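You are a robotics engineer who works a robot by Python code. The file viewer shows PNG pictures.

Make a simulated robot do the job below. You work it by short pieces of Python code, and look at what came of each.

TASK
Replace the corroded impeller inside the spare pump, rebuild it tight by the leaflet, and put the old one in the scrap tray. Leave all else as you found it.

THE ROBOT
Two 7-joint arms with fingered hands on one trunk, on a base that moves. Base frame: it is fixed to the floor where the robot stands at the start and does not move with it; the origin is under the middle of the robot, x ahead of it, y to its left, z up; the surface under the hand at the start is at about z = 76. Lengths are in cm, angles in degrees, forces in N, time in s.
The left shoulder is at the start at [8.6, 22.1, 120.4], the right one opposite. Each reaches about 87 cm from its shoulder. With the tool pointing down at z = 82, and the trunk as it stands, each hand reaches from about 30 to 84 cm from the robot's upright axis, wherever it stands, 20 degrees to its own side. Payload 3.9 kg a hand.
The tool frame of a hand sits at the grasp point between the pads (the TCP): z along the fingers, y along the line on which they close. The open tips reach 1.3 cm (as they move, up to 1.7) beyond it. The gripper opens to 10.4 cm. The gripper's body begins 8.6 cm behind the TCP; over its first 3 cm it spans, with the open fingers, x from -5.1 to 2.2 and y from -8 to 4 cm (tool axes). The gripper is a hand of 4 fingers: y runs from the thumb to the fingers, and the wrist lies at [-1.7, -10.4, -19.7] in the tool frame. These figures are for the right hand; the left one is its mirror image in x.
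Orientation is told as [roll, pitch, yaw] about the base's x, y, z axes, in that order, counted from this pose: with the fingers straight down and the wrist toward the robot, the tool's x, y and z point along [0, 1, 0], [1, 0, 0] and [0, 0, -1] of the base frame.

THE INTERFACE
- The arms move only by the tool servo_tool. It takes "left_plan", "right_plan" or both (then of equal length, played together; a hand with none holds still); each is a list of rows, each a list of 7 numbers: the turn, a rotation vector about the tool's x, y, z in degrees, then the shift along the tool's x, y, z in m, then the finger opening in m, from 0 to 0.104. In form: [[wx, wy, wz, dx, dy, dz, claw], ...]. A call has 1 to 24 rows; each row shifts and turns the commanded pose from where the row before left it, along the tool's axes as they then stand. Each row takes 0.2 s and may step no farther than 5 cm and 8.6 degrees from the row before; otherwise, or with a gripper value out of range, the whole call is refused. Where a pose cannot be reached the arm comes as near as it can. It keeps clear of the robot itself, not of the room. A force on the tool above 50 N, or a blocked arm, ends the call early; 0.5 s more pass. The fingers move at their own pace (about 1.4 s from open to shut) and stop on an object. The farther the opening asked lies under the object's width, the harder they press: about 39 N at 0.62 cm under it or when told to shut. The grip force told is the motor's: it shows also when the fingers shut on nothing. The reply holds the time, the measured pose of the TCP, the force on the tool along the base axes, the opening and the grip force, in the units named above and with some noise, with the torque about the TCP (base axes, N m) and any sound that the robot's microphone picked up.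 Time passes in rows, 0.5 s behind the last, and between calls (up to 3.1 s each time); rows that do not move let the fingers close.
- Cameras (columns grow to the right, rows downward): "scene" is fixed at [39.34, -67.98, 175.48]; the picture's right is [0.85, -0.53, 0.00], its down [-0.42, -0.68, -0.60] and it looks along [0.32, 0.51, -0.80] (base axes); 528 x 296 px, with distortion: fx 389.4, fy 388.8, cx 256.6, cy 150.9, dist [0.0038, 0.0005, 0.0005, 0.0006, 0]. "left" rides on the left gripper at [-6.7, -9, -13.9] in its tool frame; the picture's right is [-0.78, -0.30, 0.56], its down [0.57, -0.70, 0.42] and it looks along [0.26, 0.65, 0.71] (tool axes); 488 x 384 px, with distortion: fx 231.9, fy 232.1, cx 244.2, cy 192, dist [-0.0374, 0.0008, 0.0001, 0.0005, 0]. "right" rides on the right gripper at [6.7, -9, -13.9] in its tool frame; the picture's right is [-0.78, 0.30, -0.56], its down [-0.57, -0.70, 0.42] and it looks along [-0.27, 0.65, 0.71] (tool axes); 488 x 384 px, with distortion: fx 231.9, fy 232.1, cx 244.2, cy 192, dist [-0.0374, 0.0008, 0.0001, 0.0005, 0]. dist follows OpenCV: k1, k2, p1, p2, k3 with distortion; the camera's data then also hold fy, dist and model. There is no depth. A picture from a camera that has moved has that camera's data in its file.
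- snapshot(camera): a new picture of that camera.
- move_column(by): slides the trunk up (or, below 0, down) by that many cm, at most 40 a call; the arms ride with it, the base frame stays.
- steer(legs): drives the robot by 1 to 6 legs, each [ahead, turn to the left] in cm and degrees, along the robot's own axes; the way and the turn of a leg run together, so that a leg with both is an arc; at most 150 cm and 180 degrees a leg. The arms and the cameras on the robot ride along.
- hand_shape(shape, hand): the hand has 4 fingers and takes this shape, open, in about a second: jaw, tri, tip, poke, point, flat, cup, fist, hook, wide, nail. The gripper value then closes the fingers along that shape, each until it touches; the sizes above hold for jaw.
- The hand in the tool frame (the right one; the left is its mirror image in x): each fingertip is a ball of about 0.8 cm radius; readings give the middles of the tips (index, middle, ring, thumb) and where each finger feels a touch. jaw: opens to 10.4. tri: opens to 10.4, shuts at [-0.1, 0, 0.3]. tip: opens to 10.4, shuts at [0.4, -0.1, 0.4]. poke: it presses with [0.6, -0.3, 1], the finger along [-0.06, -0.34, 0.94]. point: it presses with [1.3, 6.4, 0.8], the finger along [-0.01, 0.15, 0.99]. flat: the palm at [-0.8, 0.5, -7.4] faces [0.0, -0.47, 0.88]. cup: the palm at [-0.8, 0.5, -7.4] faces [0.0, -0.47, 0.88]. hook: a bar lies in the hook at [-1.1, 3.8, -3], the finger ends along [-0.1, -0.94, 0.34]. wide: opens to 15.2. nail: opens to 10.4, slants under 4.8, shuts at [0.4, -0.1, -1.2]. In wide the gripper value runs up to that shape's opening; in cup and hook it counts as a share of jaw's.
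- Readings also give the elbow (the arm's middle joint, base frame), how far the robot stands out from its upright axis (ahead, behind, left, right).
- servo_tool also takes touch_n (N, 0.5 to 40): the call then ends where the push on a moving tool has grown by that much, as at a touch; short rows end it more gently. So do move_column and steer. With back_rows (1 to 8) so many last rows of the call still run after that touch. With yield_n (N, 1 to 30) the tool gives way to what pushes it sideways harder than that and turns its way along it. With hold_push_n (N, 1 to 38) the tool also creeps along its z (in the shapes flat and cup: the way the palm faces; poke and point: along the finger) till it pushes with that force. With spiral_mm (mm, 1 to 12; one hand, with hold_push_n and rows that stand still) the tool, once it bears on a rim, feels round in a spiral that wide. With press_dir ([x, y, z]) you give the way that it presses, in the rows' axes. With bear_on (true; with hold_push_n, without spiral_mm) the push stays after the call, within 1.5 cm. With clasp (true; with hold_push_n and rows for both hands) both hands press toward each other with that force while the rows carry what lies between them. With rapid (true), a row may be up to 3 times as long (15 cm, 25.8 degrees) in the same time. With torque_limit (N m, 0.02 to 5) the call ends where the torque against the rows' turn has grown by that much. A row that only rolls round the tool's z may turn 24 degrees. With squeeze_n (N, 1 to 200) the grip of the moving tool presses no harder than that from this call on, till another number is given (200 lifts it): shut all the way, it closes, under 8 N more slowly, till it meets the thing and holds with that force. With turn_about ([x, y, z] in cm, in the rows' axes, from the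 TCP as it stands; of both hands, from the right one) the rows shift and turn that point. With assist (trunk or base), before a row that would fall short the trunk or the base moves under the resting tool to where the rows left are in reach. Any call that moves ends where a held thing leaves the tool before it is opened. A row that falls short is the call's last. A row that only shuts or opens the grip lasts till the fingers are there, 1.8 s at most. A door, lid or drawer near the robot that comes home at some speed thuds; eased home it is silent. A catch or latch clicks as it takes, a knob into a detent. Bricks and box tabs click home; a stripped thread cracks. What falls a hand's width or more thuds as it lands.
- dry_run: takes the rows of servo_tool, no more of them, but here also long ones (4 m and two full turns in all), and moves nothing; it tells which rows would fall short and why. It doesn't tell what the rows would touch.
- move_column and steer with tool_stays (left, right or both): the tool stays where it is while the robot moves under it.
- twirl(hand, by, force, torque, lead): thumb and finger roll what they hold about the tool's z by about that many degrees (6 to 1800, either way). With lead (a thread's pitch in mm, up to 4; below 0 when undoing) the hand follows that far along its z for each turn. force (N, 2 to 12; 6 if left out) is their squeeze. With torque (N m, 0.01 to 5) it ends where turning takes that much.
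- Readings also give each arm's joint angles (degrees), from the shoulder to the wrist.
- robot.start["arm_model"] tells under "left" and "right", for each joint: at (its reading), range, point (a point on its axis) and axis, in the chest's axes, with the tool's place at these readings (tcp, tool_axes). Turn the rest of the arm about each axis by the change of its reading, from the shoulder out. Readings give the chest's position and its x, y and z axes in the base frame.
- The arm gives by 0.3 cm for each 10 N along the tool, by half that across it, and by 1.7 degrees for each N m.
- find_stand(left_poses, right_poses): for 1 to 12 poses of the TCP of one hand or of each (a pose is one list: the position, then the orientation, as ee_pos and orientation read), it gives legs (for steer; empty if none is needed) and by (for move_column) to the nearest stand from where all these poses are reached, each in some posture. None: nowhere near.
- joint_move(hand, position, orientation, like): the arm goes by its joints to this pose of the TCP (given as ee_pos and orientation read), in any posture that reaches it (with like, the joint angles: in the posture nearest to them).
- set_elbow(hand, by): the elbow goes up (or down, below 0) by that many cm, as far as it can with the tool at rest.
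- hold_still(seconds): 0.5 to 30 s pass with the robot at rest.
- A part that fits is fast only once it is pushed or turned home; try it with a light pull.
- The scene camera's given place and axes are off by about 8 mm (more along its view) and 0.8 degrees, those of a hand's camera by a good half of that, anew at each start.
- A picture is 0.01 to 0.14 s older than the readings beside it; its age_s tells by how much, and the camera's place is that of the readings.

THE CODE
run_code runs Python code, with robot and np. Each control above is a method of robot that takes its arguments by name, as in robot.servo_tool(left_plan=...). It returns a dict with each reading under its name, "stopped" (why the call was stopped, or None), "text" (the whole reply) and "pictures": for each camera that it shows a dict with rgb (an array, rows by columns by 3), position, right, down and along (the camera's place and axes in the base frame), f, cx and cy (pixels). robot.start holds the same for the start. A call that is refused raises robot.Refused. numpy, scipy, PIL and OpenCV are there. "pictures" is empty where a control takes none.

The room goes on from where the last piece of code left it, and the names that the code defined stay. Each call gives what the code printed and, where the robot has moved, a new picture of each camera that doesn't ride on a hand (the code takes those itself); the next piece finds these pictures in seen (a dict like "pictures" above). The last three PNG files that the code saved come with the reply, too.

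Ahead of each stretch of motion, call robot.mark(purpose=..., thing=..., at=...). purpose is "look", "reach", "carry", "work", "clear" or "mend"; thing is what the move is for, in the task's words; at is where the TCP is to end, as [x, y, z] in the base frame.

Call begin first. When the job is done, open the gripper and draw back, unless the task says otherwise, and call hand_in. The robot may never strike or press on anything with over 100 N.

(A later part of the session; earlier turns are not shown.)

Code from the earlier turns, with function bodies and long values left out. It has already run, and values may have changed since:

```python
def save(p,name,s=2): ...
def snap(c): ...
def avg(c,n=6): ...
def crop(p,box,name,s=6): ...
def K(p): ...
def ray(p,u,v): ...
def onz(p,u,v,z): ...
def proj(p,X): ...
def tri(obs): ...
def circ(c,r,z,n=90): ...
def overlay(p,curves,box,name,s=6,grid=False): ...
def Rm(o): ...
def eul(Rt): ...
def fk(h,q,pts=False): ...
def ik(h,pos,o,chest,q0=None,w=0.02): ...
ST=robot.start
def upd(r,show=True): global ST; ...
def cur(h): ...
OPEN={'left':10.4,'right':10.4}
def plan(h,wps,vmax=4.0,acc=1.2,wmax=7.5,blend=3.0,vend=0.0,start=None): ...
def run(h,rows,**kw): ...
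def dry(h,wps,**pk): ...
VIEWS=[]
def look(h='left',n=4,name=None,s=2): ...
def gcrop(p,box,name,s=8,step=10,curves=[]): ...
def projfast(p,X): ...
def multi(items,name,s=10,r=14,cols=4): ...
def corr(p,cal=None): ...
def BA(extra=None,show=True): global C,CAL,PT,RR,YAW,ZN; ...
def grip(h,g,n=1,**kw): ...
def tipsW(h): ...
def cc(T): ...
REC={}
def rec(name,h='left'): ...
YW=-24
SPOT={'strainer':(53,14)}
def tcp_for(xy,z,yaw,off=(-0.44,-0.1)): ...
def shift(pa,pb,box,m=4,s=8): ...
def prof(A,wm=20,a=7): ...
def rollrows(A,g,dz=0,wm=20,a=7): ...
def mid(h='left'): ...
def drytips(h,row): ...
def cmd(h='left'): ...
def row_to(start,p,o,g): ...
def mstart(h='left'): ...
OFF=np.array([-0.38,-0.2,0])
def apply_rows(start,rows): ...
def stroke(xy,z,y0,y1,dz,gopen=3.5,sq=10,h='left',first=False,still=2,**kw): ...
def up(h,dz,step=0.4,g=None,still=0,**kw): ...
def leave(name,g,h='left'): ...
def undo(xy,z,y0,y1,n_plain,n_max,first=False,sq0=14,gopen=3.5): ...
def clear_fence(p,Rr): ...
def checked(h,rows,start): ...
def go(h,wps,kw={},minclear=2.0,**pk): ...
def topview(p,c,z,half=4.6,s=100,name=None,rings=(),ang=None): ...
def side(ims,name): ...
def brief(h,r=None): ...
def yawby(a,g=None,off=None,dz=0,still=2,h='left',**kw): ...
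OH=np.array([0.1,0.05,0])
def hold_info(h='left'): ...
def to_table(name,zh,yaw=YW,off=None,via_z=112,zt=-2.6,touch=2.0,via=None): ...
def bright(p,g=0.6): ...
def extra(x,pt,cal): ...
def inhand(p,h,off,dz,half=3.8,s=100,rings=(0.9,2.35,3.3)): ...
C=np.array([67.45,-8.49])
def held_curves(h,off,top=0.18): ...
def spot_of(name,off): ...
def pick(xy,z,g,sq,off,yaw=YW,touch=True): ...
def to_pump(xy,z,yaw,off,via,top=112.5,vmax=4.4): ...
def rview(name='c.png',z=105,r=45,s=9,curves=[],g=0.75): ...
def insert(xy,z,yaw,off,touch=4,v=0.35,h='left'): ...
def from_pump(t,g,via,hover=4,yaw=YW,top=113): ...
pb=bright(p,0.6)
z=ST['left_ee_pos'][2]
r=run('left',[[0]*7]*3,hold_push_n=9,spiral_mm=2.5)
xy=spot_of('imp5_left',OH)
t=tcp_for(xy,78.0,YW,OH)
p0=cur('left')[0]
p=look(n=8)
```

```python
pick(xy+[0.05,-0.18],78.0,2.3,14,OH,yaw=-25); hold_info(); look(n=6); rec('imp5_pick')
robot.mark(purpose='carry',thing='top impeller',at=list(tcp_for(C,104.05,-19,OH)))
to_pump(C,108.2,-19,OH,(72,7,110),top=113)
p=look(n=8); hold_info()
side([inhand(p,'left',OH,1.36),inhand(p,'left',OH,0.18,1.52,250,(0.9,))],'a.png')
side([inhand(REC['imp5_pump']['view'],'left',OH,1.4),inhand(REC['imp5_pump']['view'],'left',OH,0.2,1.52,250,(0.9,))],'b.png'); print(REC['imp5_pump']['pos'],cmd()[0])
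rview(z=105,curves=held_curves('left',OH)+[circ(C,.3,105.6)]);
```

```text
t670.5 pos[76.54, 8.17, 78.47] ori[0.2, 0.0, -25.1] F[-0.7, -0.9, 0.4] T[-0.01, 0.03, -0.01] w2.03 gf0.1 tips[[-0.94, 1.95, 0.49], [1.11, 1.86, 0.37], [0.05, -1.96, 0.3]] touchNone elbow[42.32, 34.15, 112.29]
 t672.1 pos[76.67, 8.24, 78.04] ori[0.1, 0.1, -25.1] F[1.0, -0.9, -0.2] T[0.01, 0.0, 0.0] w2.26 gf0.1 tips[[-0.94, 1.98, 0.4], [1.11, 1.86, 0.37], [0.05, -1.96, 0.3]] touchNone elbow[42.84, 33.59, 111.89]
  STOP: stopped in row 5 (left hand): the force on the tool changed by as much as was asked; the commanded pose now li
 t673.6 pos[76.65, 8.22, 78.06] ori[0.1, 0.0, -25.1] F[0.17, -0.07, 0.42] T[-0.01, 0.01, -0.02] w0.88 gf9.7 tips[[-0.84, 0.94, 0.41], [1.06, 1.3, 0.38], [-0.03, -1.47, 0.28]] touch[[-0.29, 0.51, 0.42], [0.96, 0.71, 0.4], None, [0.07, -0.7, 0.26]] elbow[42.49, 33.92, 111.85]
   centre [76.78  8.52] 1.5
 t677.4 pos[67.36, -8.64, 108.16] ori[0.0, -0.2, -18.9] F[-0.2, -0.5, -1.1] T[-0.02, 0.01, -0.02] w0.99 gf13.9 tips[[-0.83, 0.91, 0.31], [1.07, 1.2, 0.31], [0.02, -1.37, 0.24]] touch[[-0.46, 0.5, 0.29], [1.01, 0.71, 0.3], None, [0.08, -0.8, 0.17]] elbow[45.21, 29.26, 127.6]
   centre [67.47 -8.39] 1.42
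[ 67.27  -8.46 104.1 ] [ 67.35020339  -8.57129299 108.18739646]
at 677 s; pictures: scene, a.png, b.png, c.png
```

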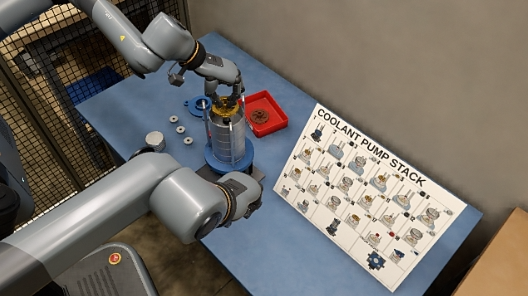

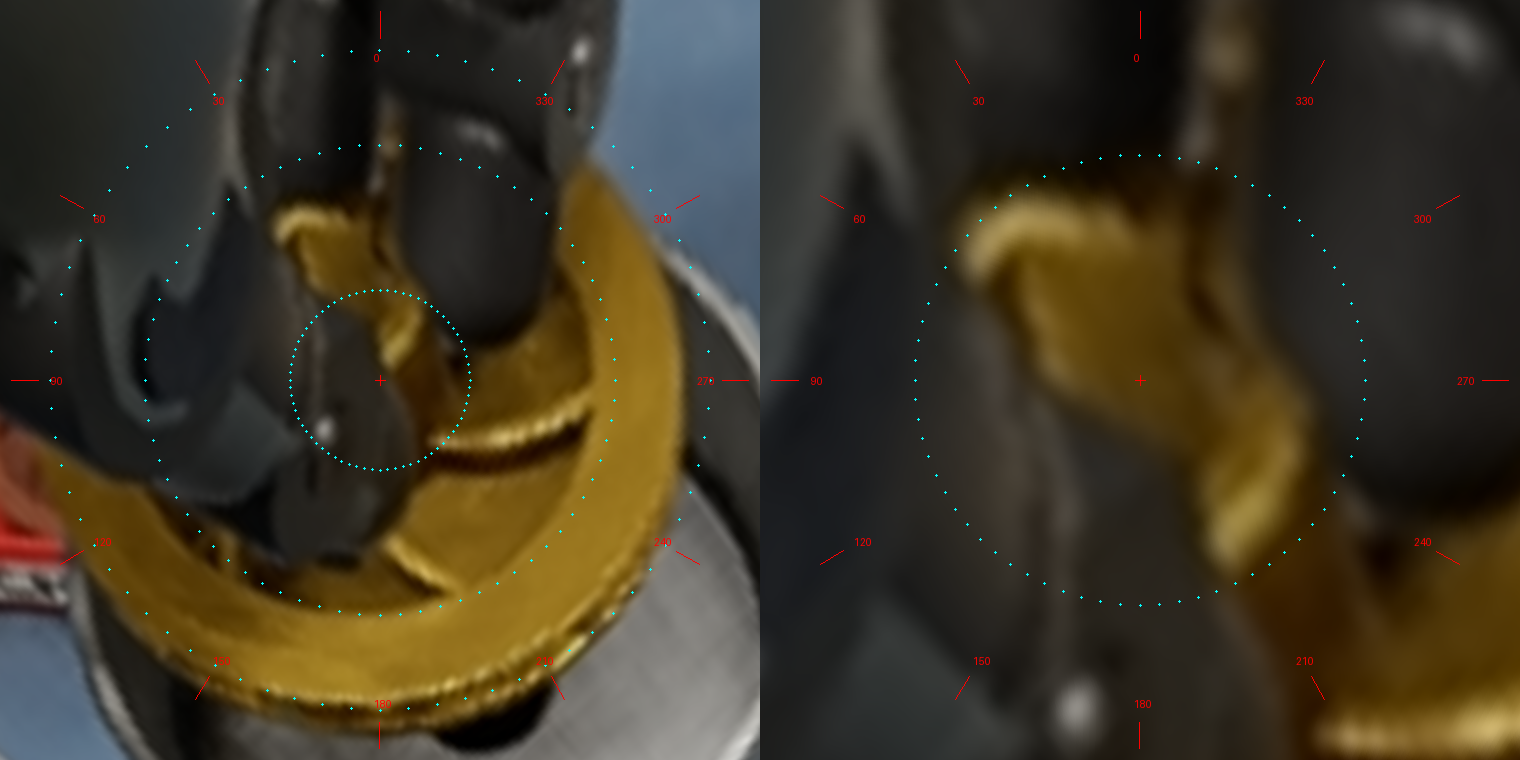

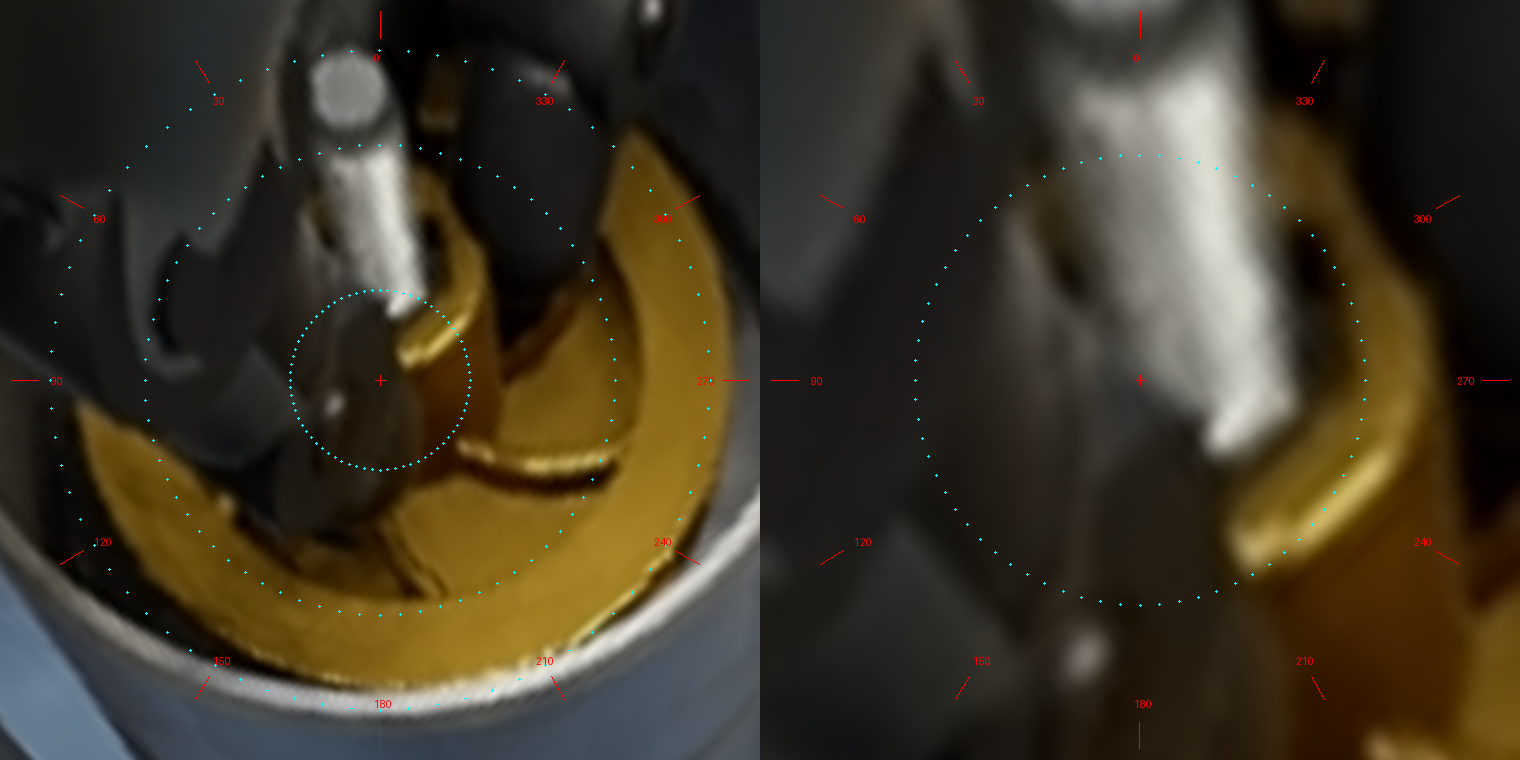

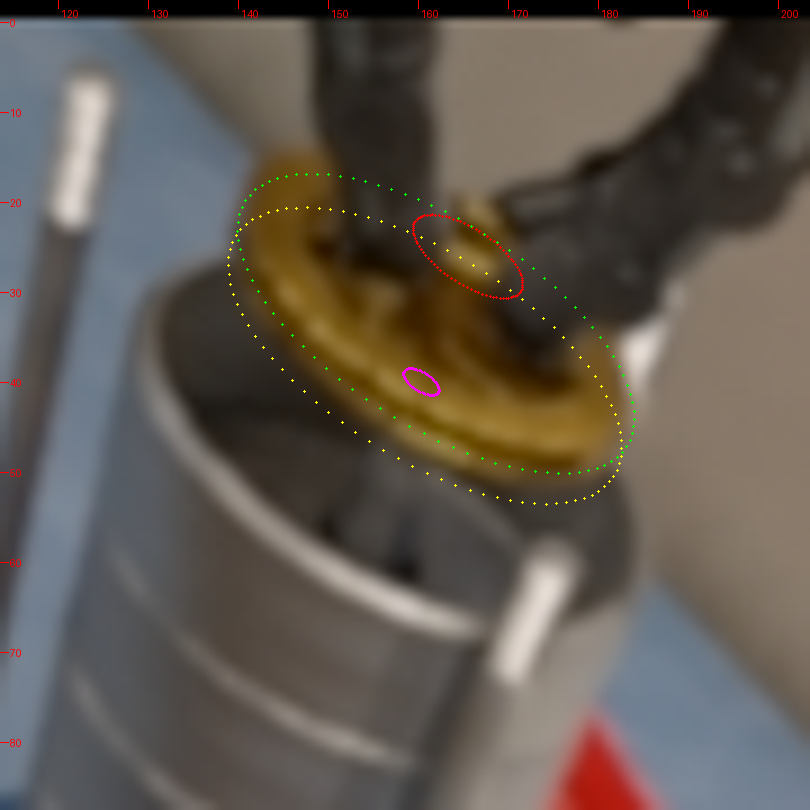

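```python
ON=np.array([0.33,-0.03,0])
go('left',[(tcp_for(C,107.8,-30.5,ON),(0,0,-30.5),None)],vmax=1.5,acc=0.8,wmax=5)
p=look(n=8); hold_info()
z=ST['left_ee_pos'][2]
side([topview(p,C,z-1.36,3.8,100,rings=(0.9,2.35,3.3)),topview(p,C,z-0.18,1.52,250,rings=(0.9,))],'a.png')
rview(z=105,curves=held_curves('left',ON)+[circ(C,.3,105.6)]);
```

```text
t678.6 pos[67.33, -8.77, 107.78] ori[0.1, -0.2, -30.4] F[0.2, -0.1, -1.1] T[0.02, -0.02, -0.05] w0.97 gf13.3 tips[[-0.83, 0.91, 0.31], [1.07, 1.2, 0.31], [0.02, -1.37, 0.24]] touch[[-0.3, 0.53, 0.32], [1.01, 0.7, 0.36], None, [0.15, -0.75, 0.34]] elbow[44.6, 30.37, 127.28]
   centre [67.49 -8.54] 1.42
at 679 s; pictures: scene, a.png, c.png
```

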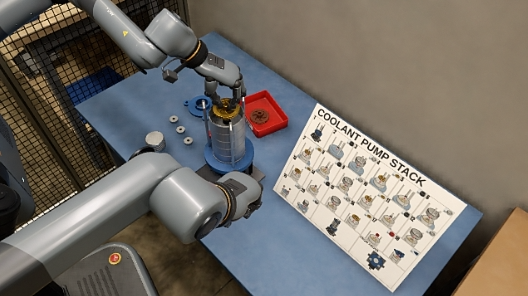

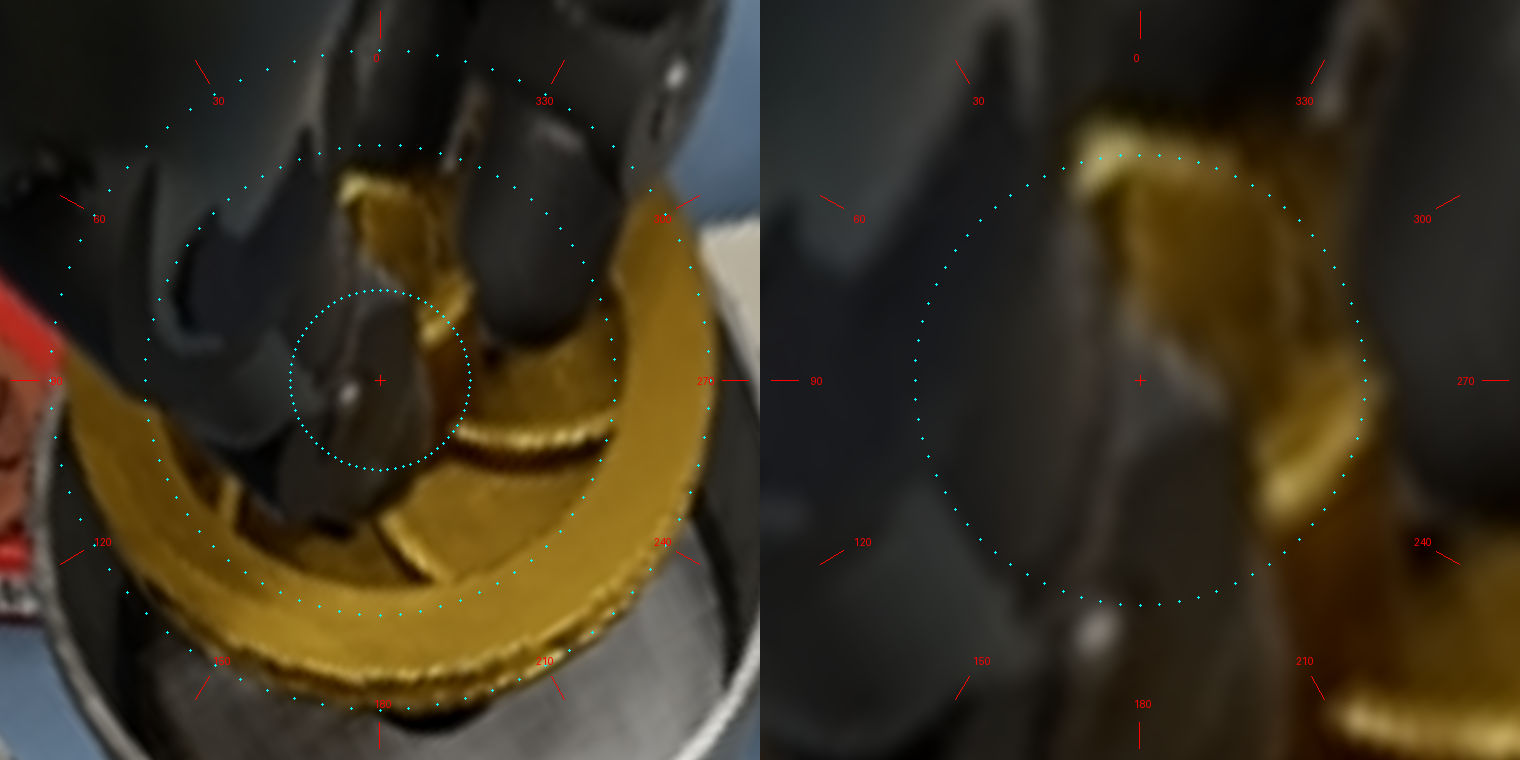

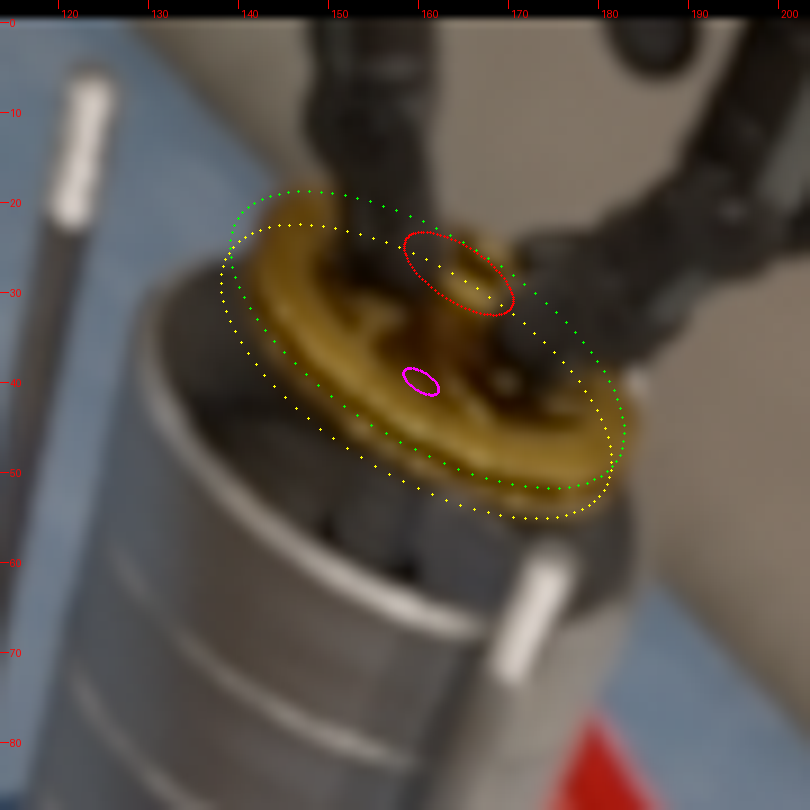

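```python
print({k:(np.round(v[0],2) if isinstance(v,(tuple,list)) else v) for k,v in REC.items()} if False else list(REC.keys()))
print(cur('left'), OPEN)
```

```text
['strainer_pump', 'strainer_table', 'nl_seated', 'nl_free', 'nl_held', 'nl_table', 'nl_left', 'nr_free', 'nr_held', 'nr_table', 'nr_left', 'far_free', 'far_held', 'far_table', 'far_left', 'cover_pump', 'cover_held', 'cover_table', 'cover_left', 'red_free', 'red_held', 'red_table', 'red_left', 'imp5_pump', 'imp5_held', 'imp5_table', 'imp5_left', 'ch5_pump', 'ch5_held', 'ch5_table', 'ch5_left', 'sp5_pump', 'sp5_held', 'sp5_table', 'sp5_left', 'old_pump', 'old_held', 'new_table', 'new_seated', 'sp5_pick', 'ch5_pick', 'imp5_pick']
(array([ 67.33,  -8.77, 107.78]), array([[ 5.06027739e-01,  8.62508414e-01,  3.89392506e-03],
       [ 8.62515438e-01, -5.06030681e-01, -2.61015212e-04],
       [ 1.74531773e-03,  3.49065142e-03, -9.99992385e-01]])) {'left': 0.0, 'right': 1.9}
at 679 s; pictures: none, as the robot has not moved
```

```python
robot.mark(purpose='carry',thing='top impeller',at=[*tcp_for(C+[-0.1,0.05],104.05,-30.5,ON)])
r=insert(C+np.array([-0.1,0.05]),103.7,-30.5,ON,touch=4)
hold_info(); p=look(name='a.png'); rview('c.png')
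```

```text
t681.9 pos[67.21, -8.76, 104.02] ori[0.1, -0.2, -30.3] F[0.4, -1.5, 0.7] T[-0.03, 0.01, 0.01] w0.9 gf14.0 tips[[-0.85, 0.97, 0.35], [1.07, 1.2, 0.31], [0.04, -1.36, 0.33]] touch[[-0.37, 0.54, 0.34], [1.03, 0.7, 0.34], None, [0.21, -0.84, 0.32]] elbow[44.94, 30.43, 125.32]
  STOP: stopped in row 13 (left hand): the force on the tool changed by as much as was asked; the commanded pose now l
   centre [67.37 -8.58] 1.42
at 682 s; pictures: scene, a.png, c.png
```

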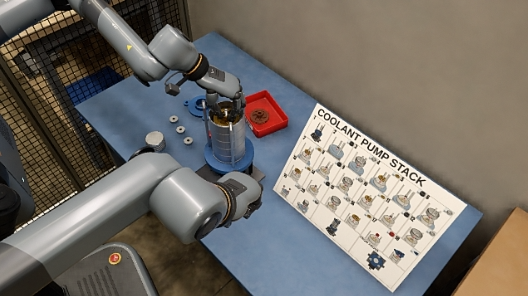

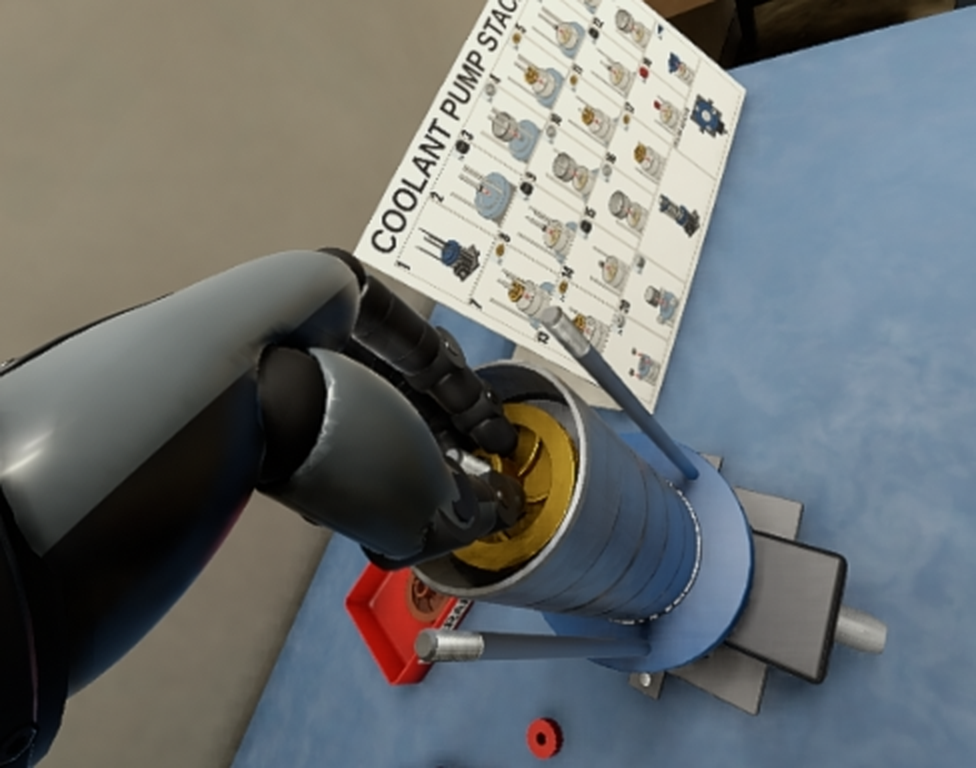

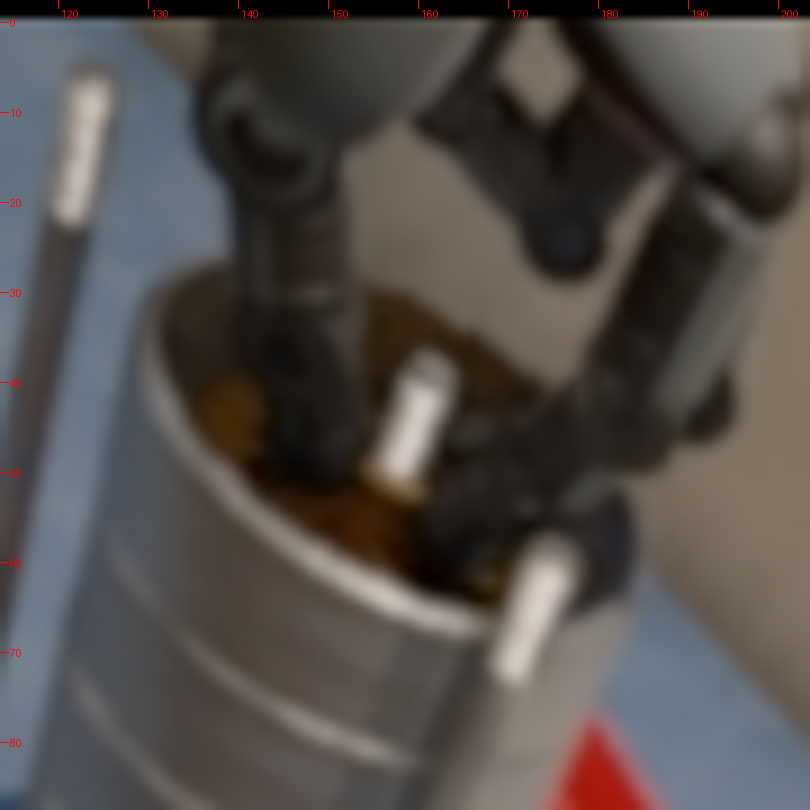

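```python
for k in ['imp5_pump','imp5_held','imp5_table','imp5_left','imp5_pick','red_free','red_held','red_table','red_left','cover_pump','cover_held','cover_table','cover_left','nl_seated','nl_free','nl_table','nl_left','nr_free','nr_table','nr_left','far_free','far_table','far_left','strainer_pump','strainer_table']:
    r_=REC[k]; print(k,r_['pos'],r_['ori'],r_['w'],np.round(r_['tips'],2).tolist())
p=VIEWS[-1]
a=topview(p,C,102.7,4.6,80,rings=(0.9,3.3)); b=topview(REC['imp5_pump']['view'],C,102.7,4.6,80,rings=(0.9,3.3)); side([a,b],'a.png')
print(SPOT, spot_of('red_left',OFF))
topview(p,spot_of('red_left',OFF),77.5,3,100,'b.png',rings=(1.3,))
```

```text
imp5_pump [ 67.27  -8.46 104.1 ] [  0.   -0.1 -23.9] 1.14 [[-0.82, 1.33, 0.26], [1.1, 1.08, 0.25], [3.02, -0.75, -6.02], [0.02, -1.27, 0.27]]
imp5_held [ 67.31  -8.37 108.57] [  0.   -0.1 -23.9] 1.08 [[-0.82, 1.33, 0.26], [1.1, 1.08, 0.25], [2.95, -0.47, -6.3], [0.02, -1.27, 0.27]]
imp5_table [76.43  8.39 77.97] [ -0.1   0.  -24. ] 1.08 [[-0.82, 1.33, 0.26], [1.06, 1.22, 0.27], [2.95, -0.47, -6.3], [0.02, -1.27, 0.27]]
imp5_left [76.56  8.41 78.07] [ -0.1   0.  -24. ] 2.47 [[-0.93, 2.0, 0.44], [1.09, 1.92, 0.27], [3.01, -0.63, -5.42], [0.04, -2.24, 0.24]]
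imp5_pick [76.65  8.22 78.06] [  0.1   0.  -25.1] 0.88 [[-0.84, 0.94, 0.41], [1.06, 1.3, 0.38], [2.95, -0.64, -5.86], [-0.03, -1.47, 0.28]]
red_free [ 67.3   -8.11 105.89] [ 0.1 -0.1 45.1] 2.2 [[-0.78, 1.59, 0.36], [1.13, -0.29, -5.78], [3.03, -0.42, -6.35], [0.04, -1.97, 0.18]]
red_held [ 67.35  -8.16 107.85] [ 0.2  0.  45.1] 2.2 [[-0.78, 1.59, 0.36], [1.13, -0.29, -5.78], [3.03, -0.42, -6.35], [0.04, -1.97, 0.18]]
red_table [69.81  9.17 77.27] [  0.1   0.  -24.1] 2.2 [[-0.78, 1.59, 0.36], [1.13, -0.29, -5.78], [3.03, -0.42, -6.35], [0.04, -1.97, 0.18]]
red_left [69.81  9.19 77.26] [  0.1   0.  -24.1] 4.54 [[-0.99, 3.07, 0.39], [1.15, -0.34, -4.6], [3.09, -0.69, -5.46], [0.06, -2.85, 0.31]]
cover_pump [ 67.52  -8.42 106.49] [ -0.2  -0.1 -24. ] 4.38 [[-0.86, 2.89, 0.38], [1.13, 2.86, 0.41], [3.03, -0.72, -5.59], [0.09, -3.17, 0.27]]
cover_held [ 67.3   -8.54 109.86] [ -0.2   0.2 -24. ] 4.08 [[-0.86, 2.89, 0.38], [1.06, 2.75, 0.38], [3.0, -0.49, -6.36], [0.01, -3.09, 0.33]]
cover_table [73.19 21.73 78.53] [ -0.2   0.  -24. ] 3.97 [[-0.86, 2.89, 0.38], [1.06, 2.75, 0.38], [3.0, -0.41, -6.46], [0.0, -3.08, 0.22]]
cover_left [73.24 21.93 78.61] [ -0.2   0.  -23.8] 6.5 [[-1.0, 3.97, 0.34], [1.15, 3.99, 0.41], [2.99, -0.69, -5.49], [-0.07, -4.09, 0.27]]
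nl_seated [ 63.53  -3.91 106.97] [ 0.  -0.2  4.9] 2.51 [[-0.77, 1.94, 0.35], [1.13, -0.28, -5.3], [2.96, -0.71, -5.97], [0.02, -2.16, 0.34]]
nl_free [ 63.49  -3.75 107.43] [-0.1 -0.2 40.1] 2.05 [[-0.83, 1.51, 0.38], [1.12, -0.24, -5.65], [2.96, -0.53, -6.46], [0.1, -2.24, 0.4]]
nl_table [62.22 21.22 77.38] [ -0.2   0.1 -23.9] 2.08 [[-0.83, 1.51, 0.38], [1.12, -0.24, -5.65], [2.96, -0.53, -6.46], [0.09, -2.13, 0.27]]
nl_left [62.22 21.21 77.36] [ -0.2   0.1 -23.9] 4.24 [[-0.86, 2.8, 0.39], [1.13, -0.38, -4.59], [2.95, -0.74, -5.39], [-0.01, -2.99, 0.32]]
nr_free [ 65.45 -13.72 107.46] [ 0.2  0.2 50.1] 2.03 [[-0.76, 1.74, 0.5], [1.15, -0.41, -5.65], [2.89, -0.52, -6.35], [-0.11, -2.17, 0.33]]
nr_table [62.29 15.71 77.61] [ -0.3   0.1 -24. ] 1.96 [[-0.81, 1.58, 0.36], [1.1, -0.32, -5.58], [3.0, -0.47, -6.31], [-0.03, -2.19, 0.26]]
nr_left [62.29 15.72 77.6 ] [ -0.3   0.1 -24. ] 3.93 [[-0.9, 2.73, 0.55], [1.12, -0.36, -4.6], [3.02, -0.63, -5.46], [-0.04, -2.96, 0.28]]
far_free [ 73.26  -6.92 107.63] [-0.2 -0.1 12. ] 1.96 [[-0.81, 1.56, 0.41], [1.12, -0.2, -5.73], [2.94, -0.4, -6.46], [0.13, -2.08, 0.29]]
far_table [62.25 10.25 77.53] [ -0.2   0.4 -24. ] 1.95 [[-0.81, 1.56, 0.41], [1.12, -0.2, -5.73], [2.94, -0.4, -6.46], [0.01, -2.11, 0.35]]
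far_left [62.25 10.25 77.48] [ -0.2   0.3 -23.9] 3.98 [[-0.95, 2.76, 0.46], [1.09, -0.33, -4.73], [2.99, -0.7, -5.5], [0.03, -3.0, 0.36]]
strainer_pump [ 67.59  -8.75 108.26] [ -0.1  -0.2 -24.3] 4.97 [[-1.02, 3.17, 0.45], [1.06, 3.13, 0.33], [3.01, -0.65, -5.95], [0.02, -3.71, 0.31]]
strainer_table [52.84 14.04 79.  ] [  0.1   0.3 -23.9] 4.97 [[-0.99, 2.99, 0.34], [1.06, 3.03, 0.29], [3.03, -0.44, -6.42], [0.02, -3.71, 0.31]]
{'strainer': (53, 14), 'nl': (62, 21), 'nr': (62, 15.5), 'far': (62, 10), 'cover': (73, 22), 'red': (69.5, 9), 'imp5': (76.5, 8.5), 'ch5': (75, 35), 'sp5': (56, 5)} [69.47226783  8.92478963]
at 682 s; pictures: a.png, b.png
```

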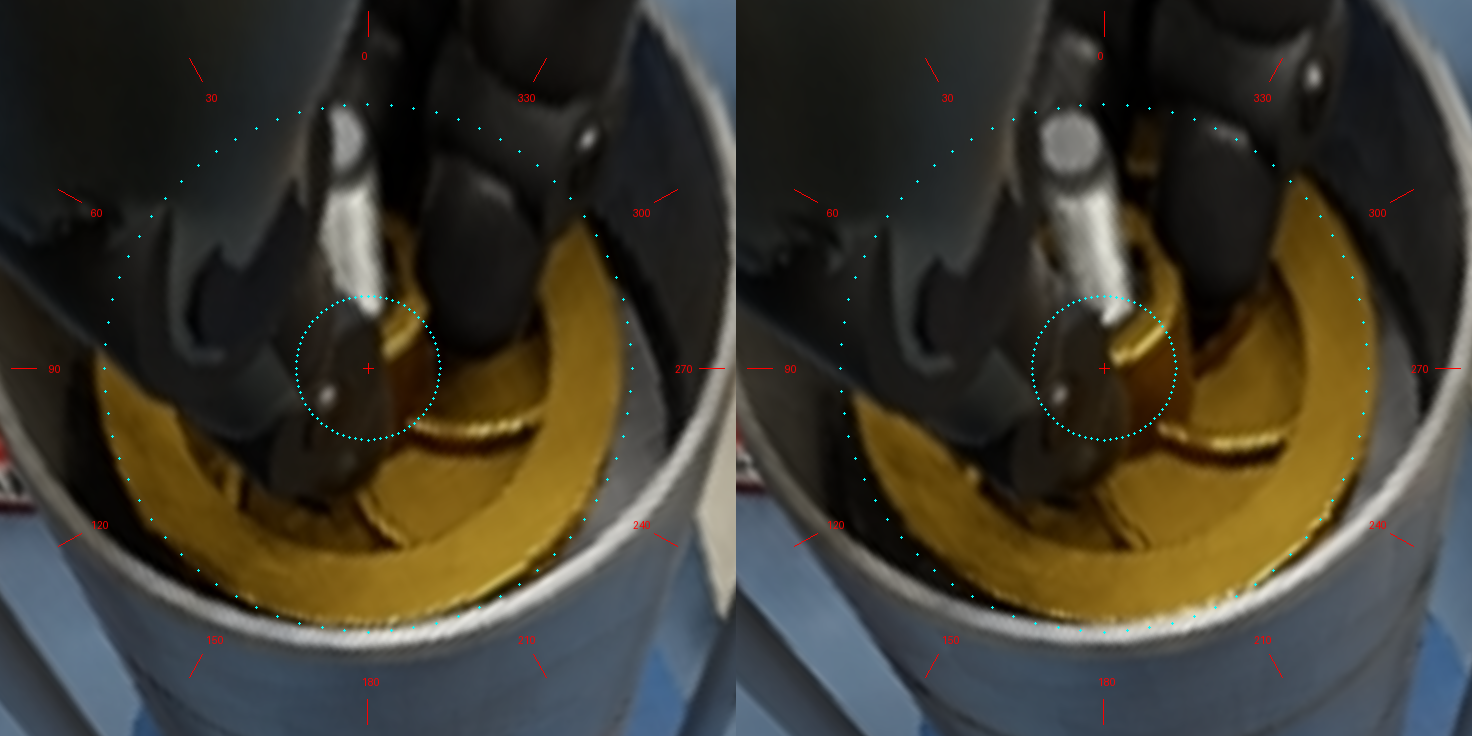

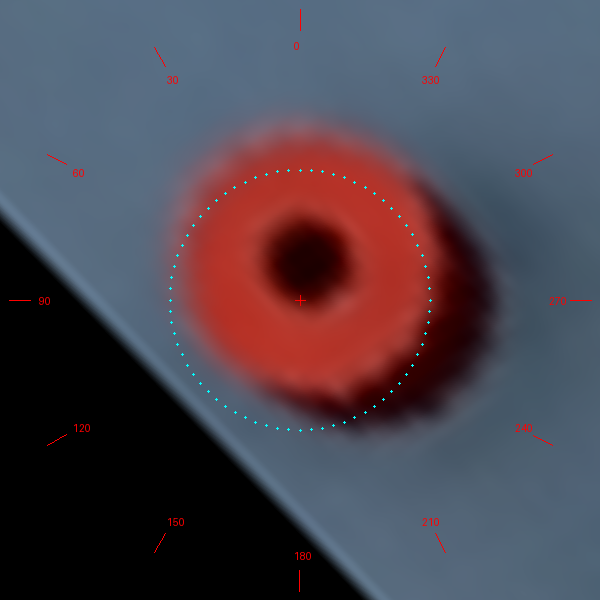

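```python
leave('top impeller',1.9)
p0=cmd('left')[0]
go('left',[((p0[0],p0[1],107),None,1.9),((p0[0],p0[1]+0.5,111.5),(0,0,-27),2.5)],vmax=2.2,acc=0.8,blend=1)
p=look(name='a.png'); rview('c.png')
red=np.array([69.7,8.9]); t=tcp_for(red,77.4,YW,OFF)
robot.mark(purpose='reach',thing='red shaft nut',at=list(t))
upd(robot.hand_shape(shape='tip',hand='left')); OPEN['left']=10.4
go('left',[((68.8,5,110.5),(0,0,YW),5.5),(t+[0,0,14],None,4.3),(t+[0,0,4],None,4.3)],blend=5,vmax=4.4)
p=look(name='a2.png'); topview(p,red,77.5,3,100,'b.png',rings=(1.3,))
```

```text
t683.1 pos[67.33, -8.64, 104.16] ori[0.1, -0.1, -30.2] F[-0.22, -0.89, 0.23] T[0.01, -0.02, 0.01] w1.8 gf0.1 tips[[-0.77, 1.43, 0.45], [1.16, 1.56, 0.28], [-0.04, -1.83, 0.28]] touchNone elbow[45.25, 30.21, 125.26]
 t684.7 pos[67.2, -8.36, 111.52] ori[0.0, -0.1, -26.9] F[0.9, 0.1, -1.0] T[-0.01, -0.01, 0.0] w2.55 gf0.0 tips[[-0.93, 2.03, 0.36], [1.19, 1.95, 0.4], [0.01, -2.06, 0.3]] touchNone elbow[44.79, 30.12, 128.49]
 t689.0 pos[70.02, 9.28, 81.29] ori[0.1, 0.1, -24.2] F[-0.2, 0.4, -0.5] T[-0.02, -0.03, 0.01] w4.32 gf0.2 tips[[-0.86, 2.84, 0.42], [-0.02, -2.99, 0.39]] touchNone elbow[39.67, 39.3, 114.02]
at 689 s; pictures: scene, c.png, a2.png, b.png
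```

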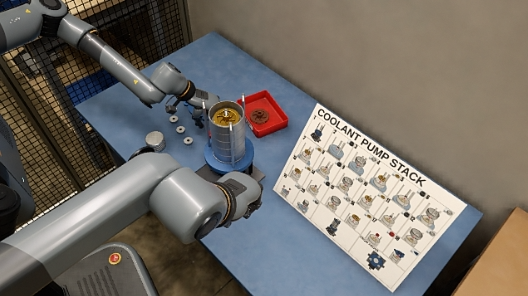

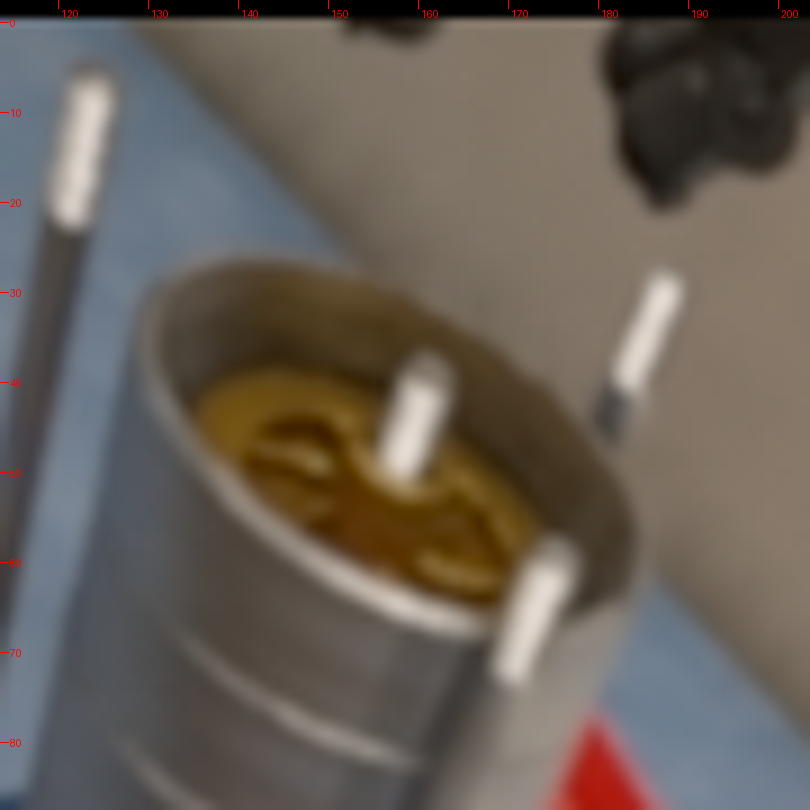

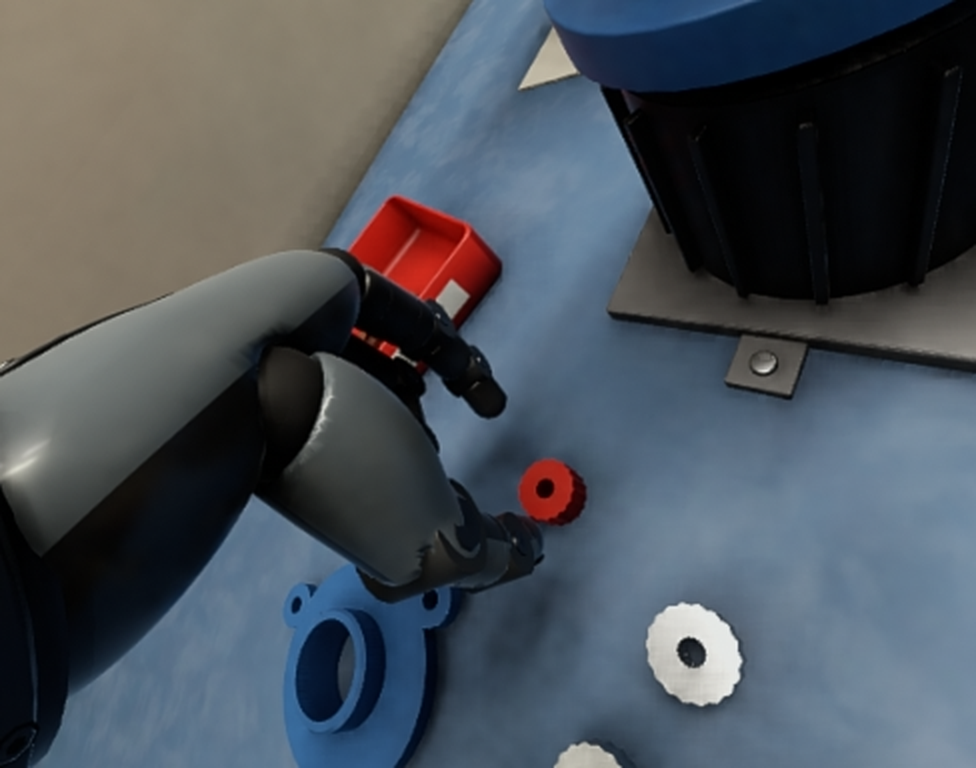

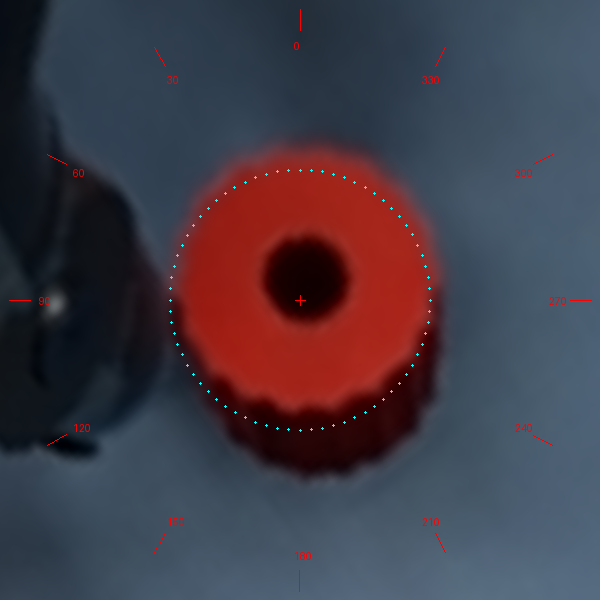

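```python
p=VIEWS[-1]
ims=[topview(p,spot_of('far_left',OFF),77.55,2.5,90,rings=(1.4,)),
 topview(REC['red_table']['view'],spot_of('red_table',OFF),77.5,2.5,90,rings=(1.3,)),
 topview(REC['red_left']['view'],spot_of('red_table',OFF),77.5,2.5,90,rings=(1.3,)),
 topview(p,spot_of('red_table',OFF),77.5,2.5,90,rings=(1.3,))]
side(ims,'a.png')
ims=[inhand(REC[k]['view'],'left',OFF,-0.2,2.5,90,rings=(1.3,)) for k in ['red_free','red_held','red_table']]
side(ims,'b.png')
print(p['position'],corr(p)['position'])
```

```text
[59.17  6.68 95.33] [59.32451462  6.98122189 94.7507835 ]
at 689 s; pictures: a.png, b.png
```

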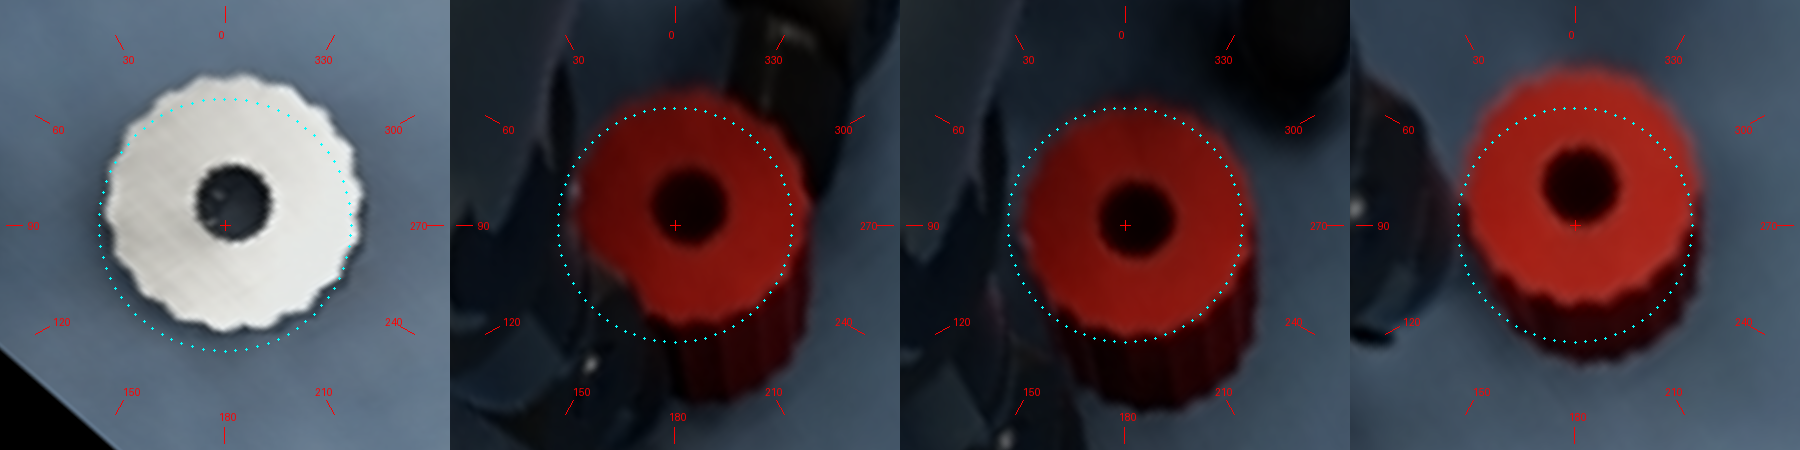

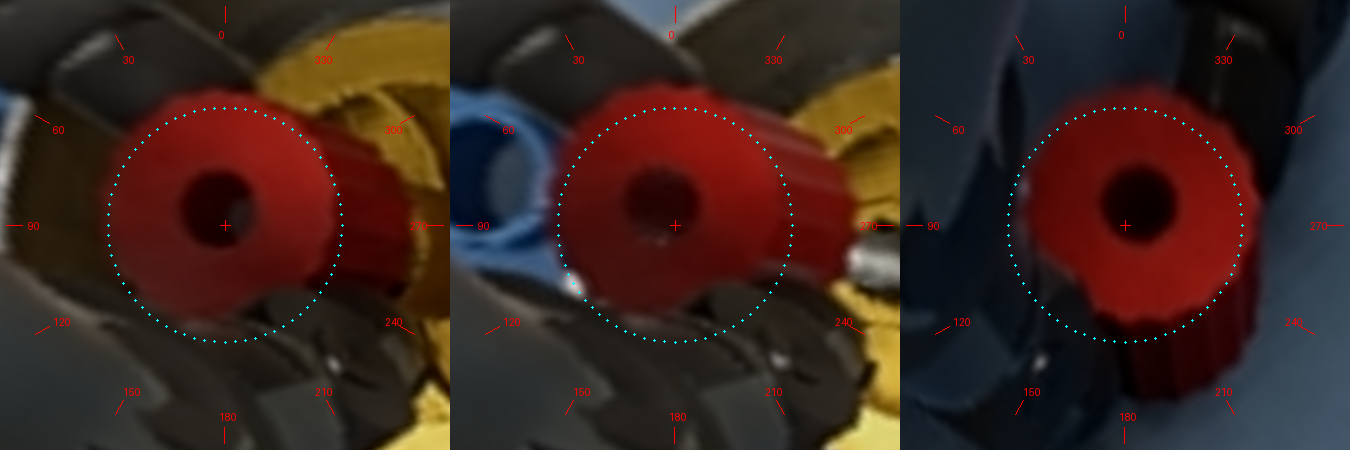

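```python
red=np.array([69.68,8.82]); t=tcp_for(red,77.7,YW,OFF)
go('left',[(t,(0,0,YW),4.3)],vmax=1.2,acc=0.5)
p=look(); side([inhand(p,'left',OFF,cur('left')[0][2]-77.5,3,120,rings=(1.3,))],'a.png'); print(tipsW('left').round(2), mid())
```

```text
t690.7 pos[70.03, 9.08, 77.63] ori[0.1, 0.1, -24.1] F[-0.3, 0.1, 0.0] T[-0.01, 0.03, -0.01] w4.32 gf0.1 tips[[-0.86, 2.84, 0.42], [-0.02, -2.99, 0.39]] touchNone elbow[39.7, 38.29, 111.41]
[[72.27  7.14 77.2 ]
 [70.18 10.19 82.29]
 [70.63 12.11 83.  ]
 [67.29 10.28 77.25]] [69.69226705  8.81478998 77.62968584]
at 691 s; pictures: scene, a.png
```

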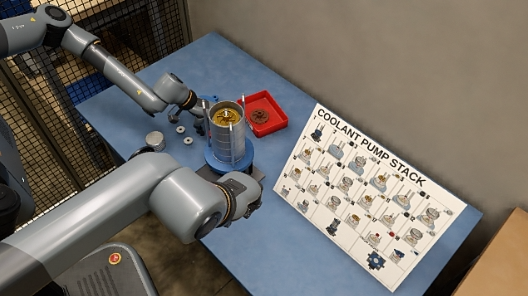

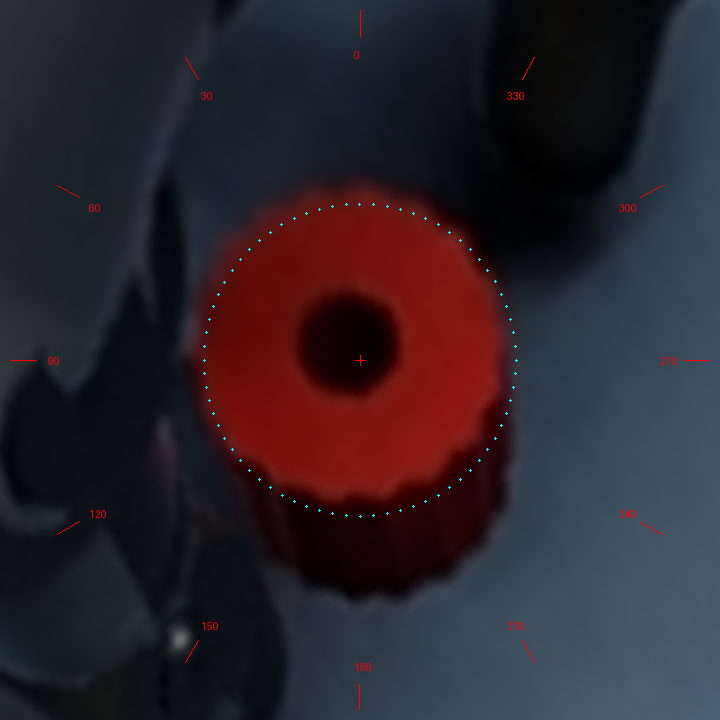

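```python
st=cmd('left')
rows=[[0,0,0,0.0008,0,0.0012,0.043]]*2+[[0,0,0,0,0,0.0014,0.043]]*3
run('left',rows,touch_n=2.0)
grip('left',0,3,squeeze_n=10)
p=look(); rec('red_pick'); a=inhand(p,'left',OFF,-0.2,2.5,120,rings=(1.3,)); side([a,inhand(REC['red_table']['view'],'left',OFF,-0.2,2.5,120,rings=(1.3,))],'a.png')
```

```text
t692.3 pos[70.19, 9.24, 77.31] ori[0.1, 0.0, -24.1] F[-0.3, 0.0, 1.6] T[-0.02, 0.0, -0.02] w4.18 gf0.1 tips[[-0.88, 2.83, 0.52], [-0.04, -3.12, 0.3]] touch[[-1.4, 3.0, 1.21], None, None, None] elbow[39.43, 38.3, 111.51]
  STOP: stopped in row 5 (left hand): the force on the tool changed by as much as was asked; the commanded pose now li
 t693.8 pos[70.14, 9.27, 77.26] ori[0.1, 0.1, -24.1] F[-0.05, -0.29, 1.59] T[-0.01, -0.01, 0.02] w2.1 gf9.5 tips[[-0.79, 1.5, 0.43], [0.12, -2.0, 0.3]] touch[[-0.69, 0.92, 0.5], None, None, [-0.11, -1.53, 0.26]] elbow[39.43, 38.3, 111.51]
at 694 s; pictures: scene, a.png
```

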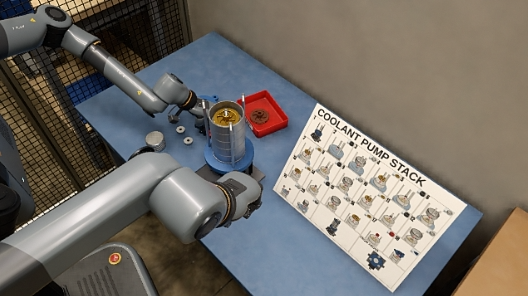

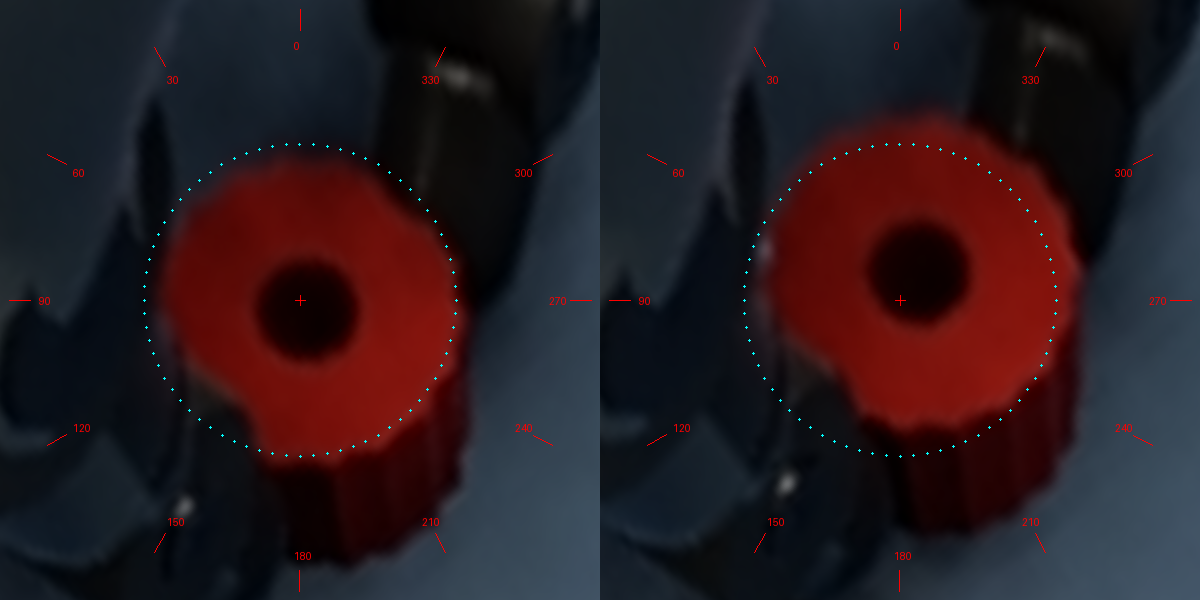

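```python
robot.mark(purpose='carry',thing='red shaft nut',at=list(tcp_for(C,105.6,45,OFF)))
r=to_pump(C,107.5,45,OFF,(69.5,7.5,109))
p=look(name='a2.png'); 
side([inhand(p,'left',OFF,-0.2,2.5,120,rings=(1.3,)),topview(p,C,105.6,2.5,120,rings=(0.33,))],'a.png'); print(mid())
pr=rview('c.png',curves=[circ(C,0.33,105.6),circ(mid()[:2],1.3,mid()[2]-1.27)])
```

```text
t698.5 pos[67.41, -8.12, 107.52] ori[0.1, -0.1, 45.1] F[-0.2, 0.4, -0.1] T[-0.01, 0.0, -0.02] w1.96 gf10.5 tips[[-0.79, 1.5, 0.43], [0.0, -1.97, 0.3]] touch[[-0.65, 0.98, 0.37], None, None, [-0.16, -1.42, 0.33]] elbow[45.22, 18.2, 130.34]
[ 67.53799545  -8.52989772 107.51898771]
at 698 s; pictures: scene, a2.png, a.png, c.png
```

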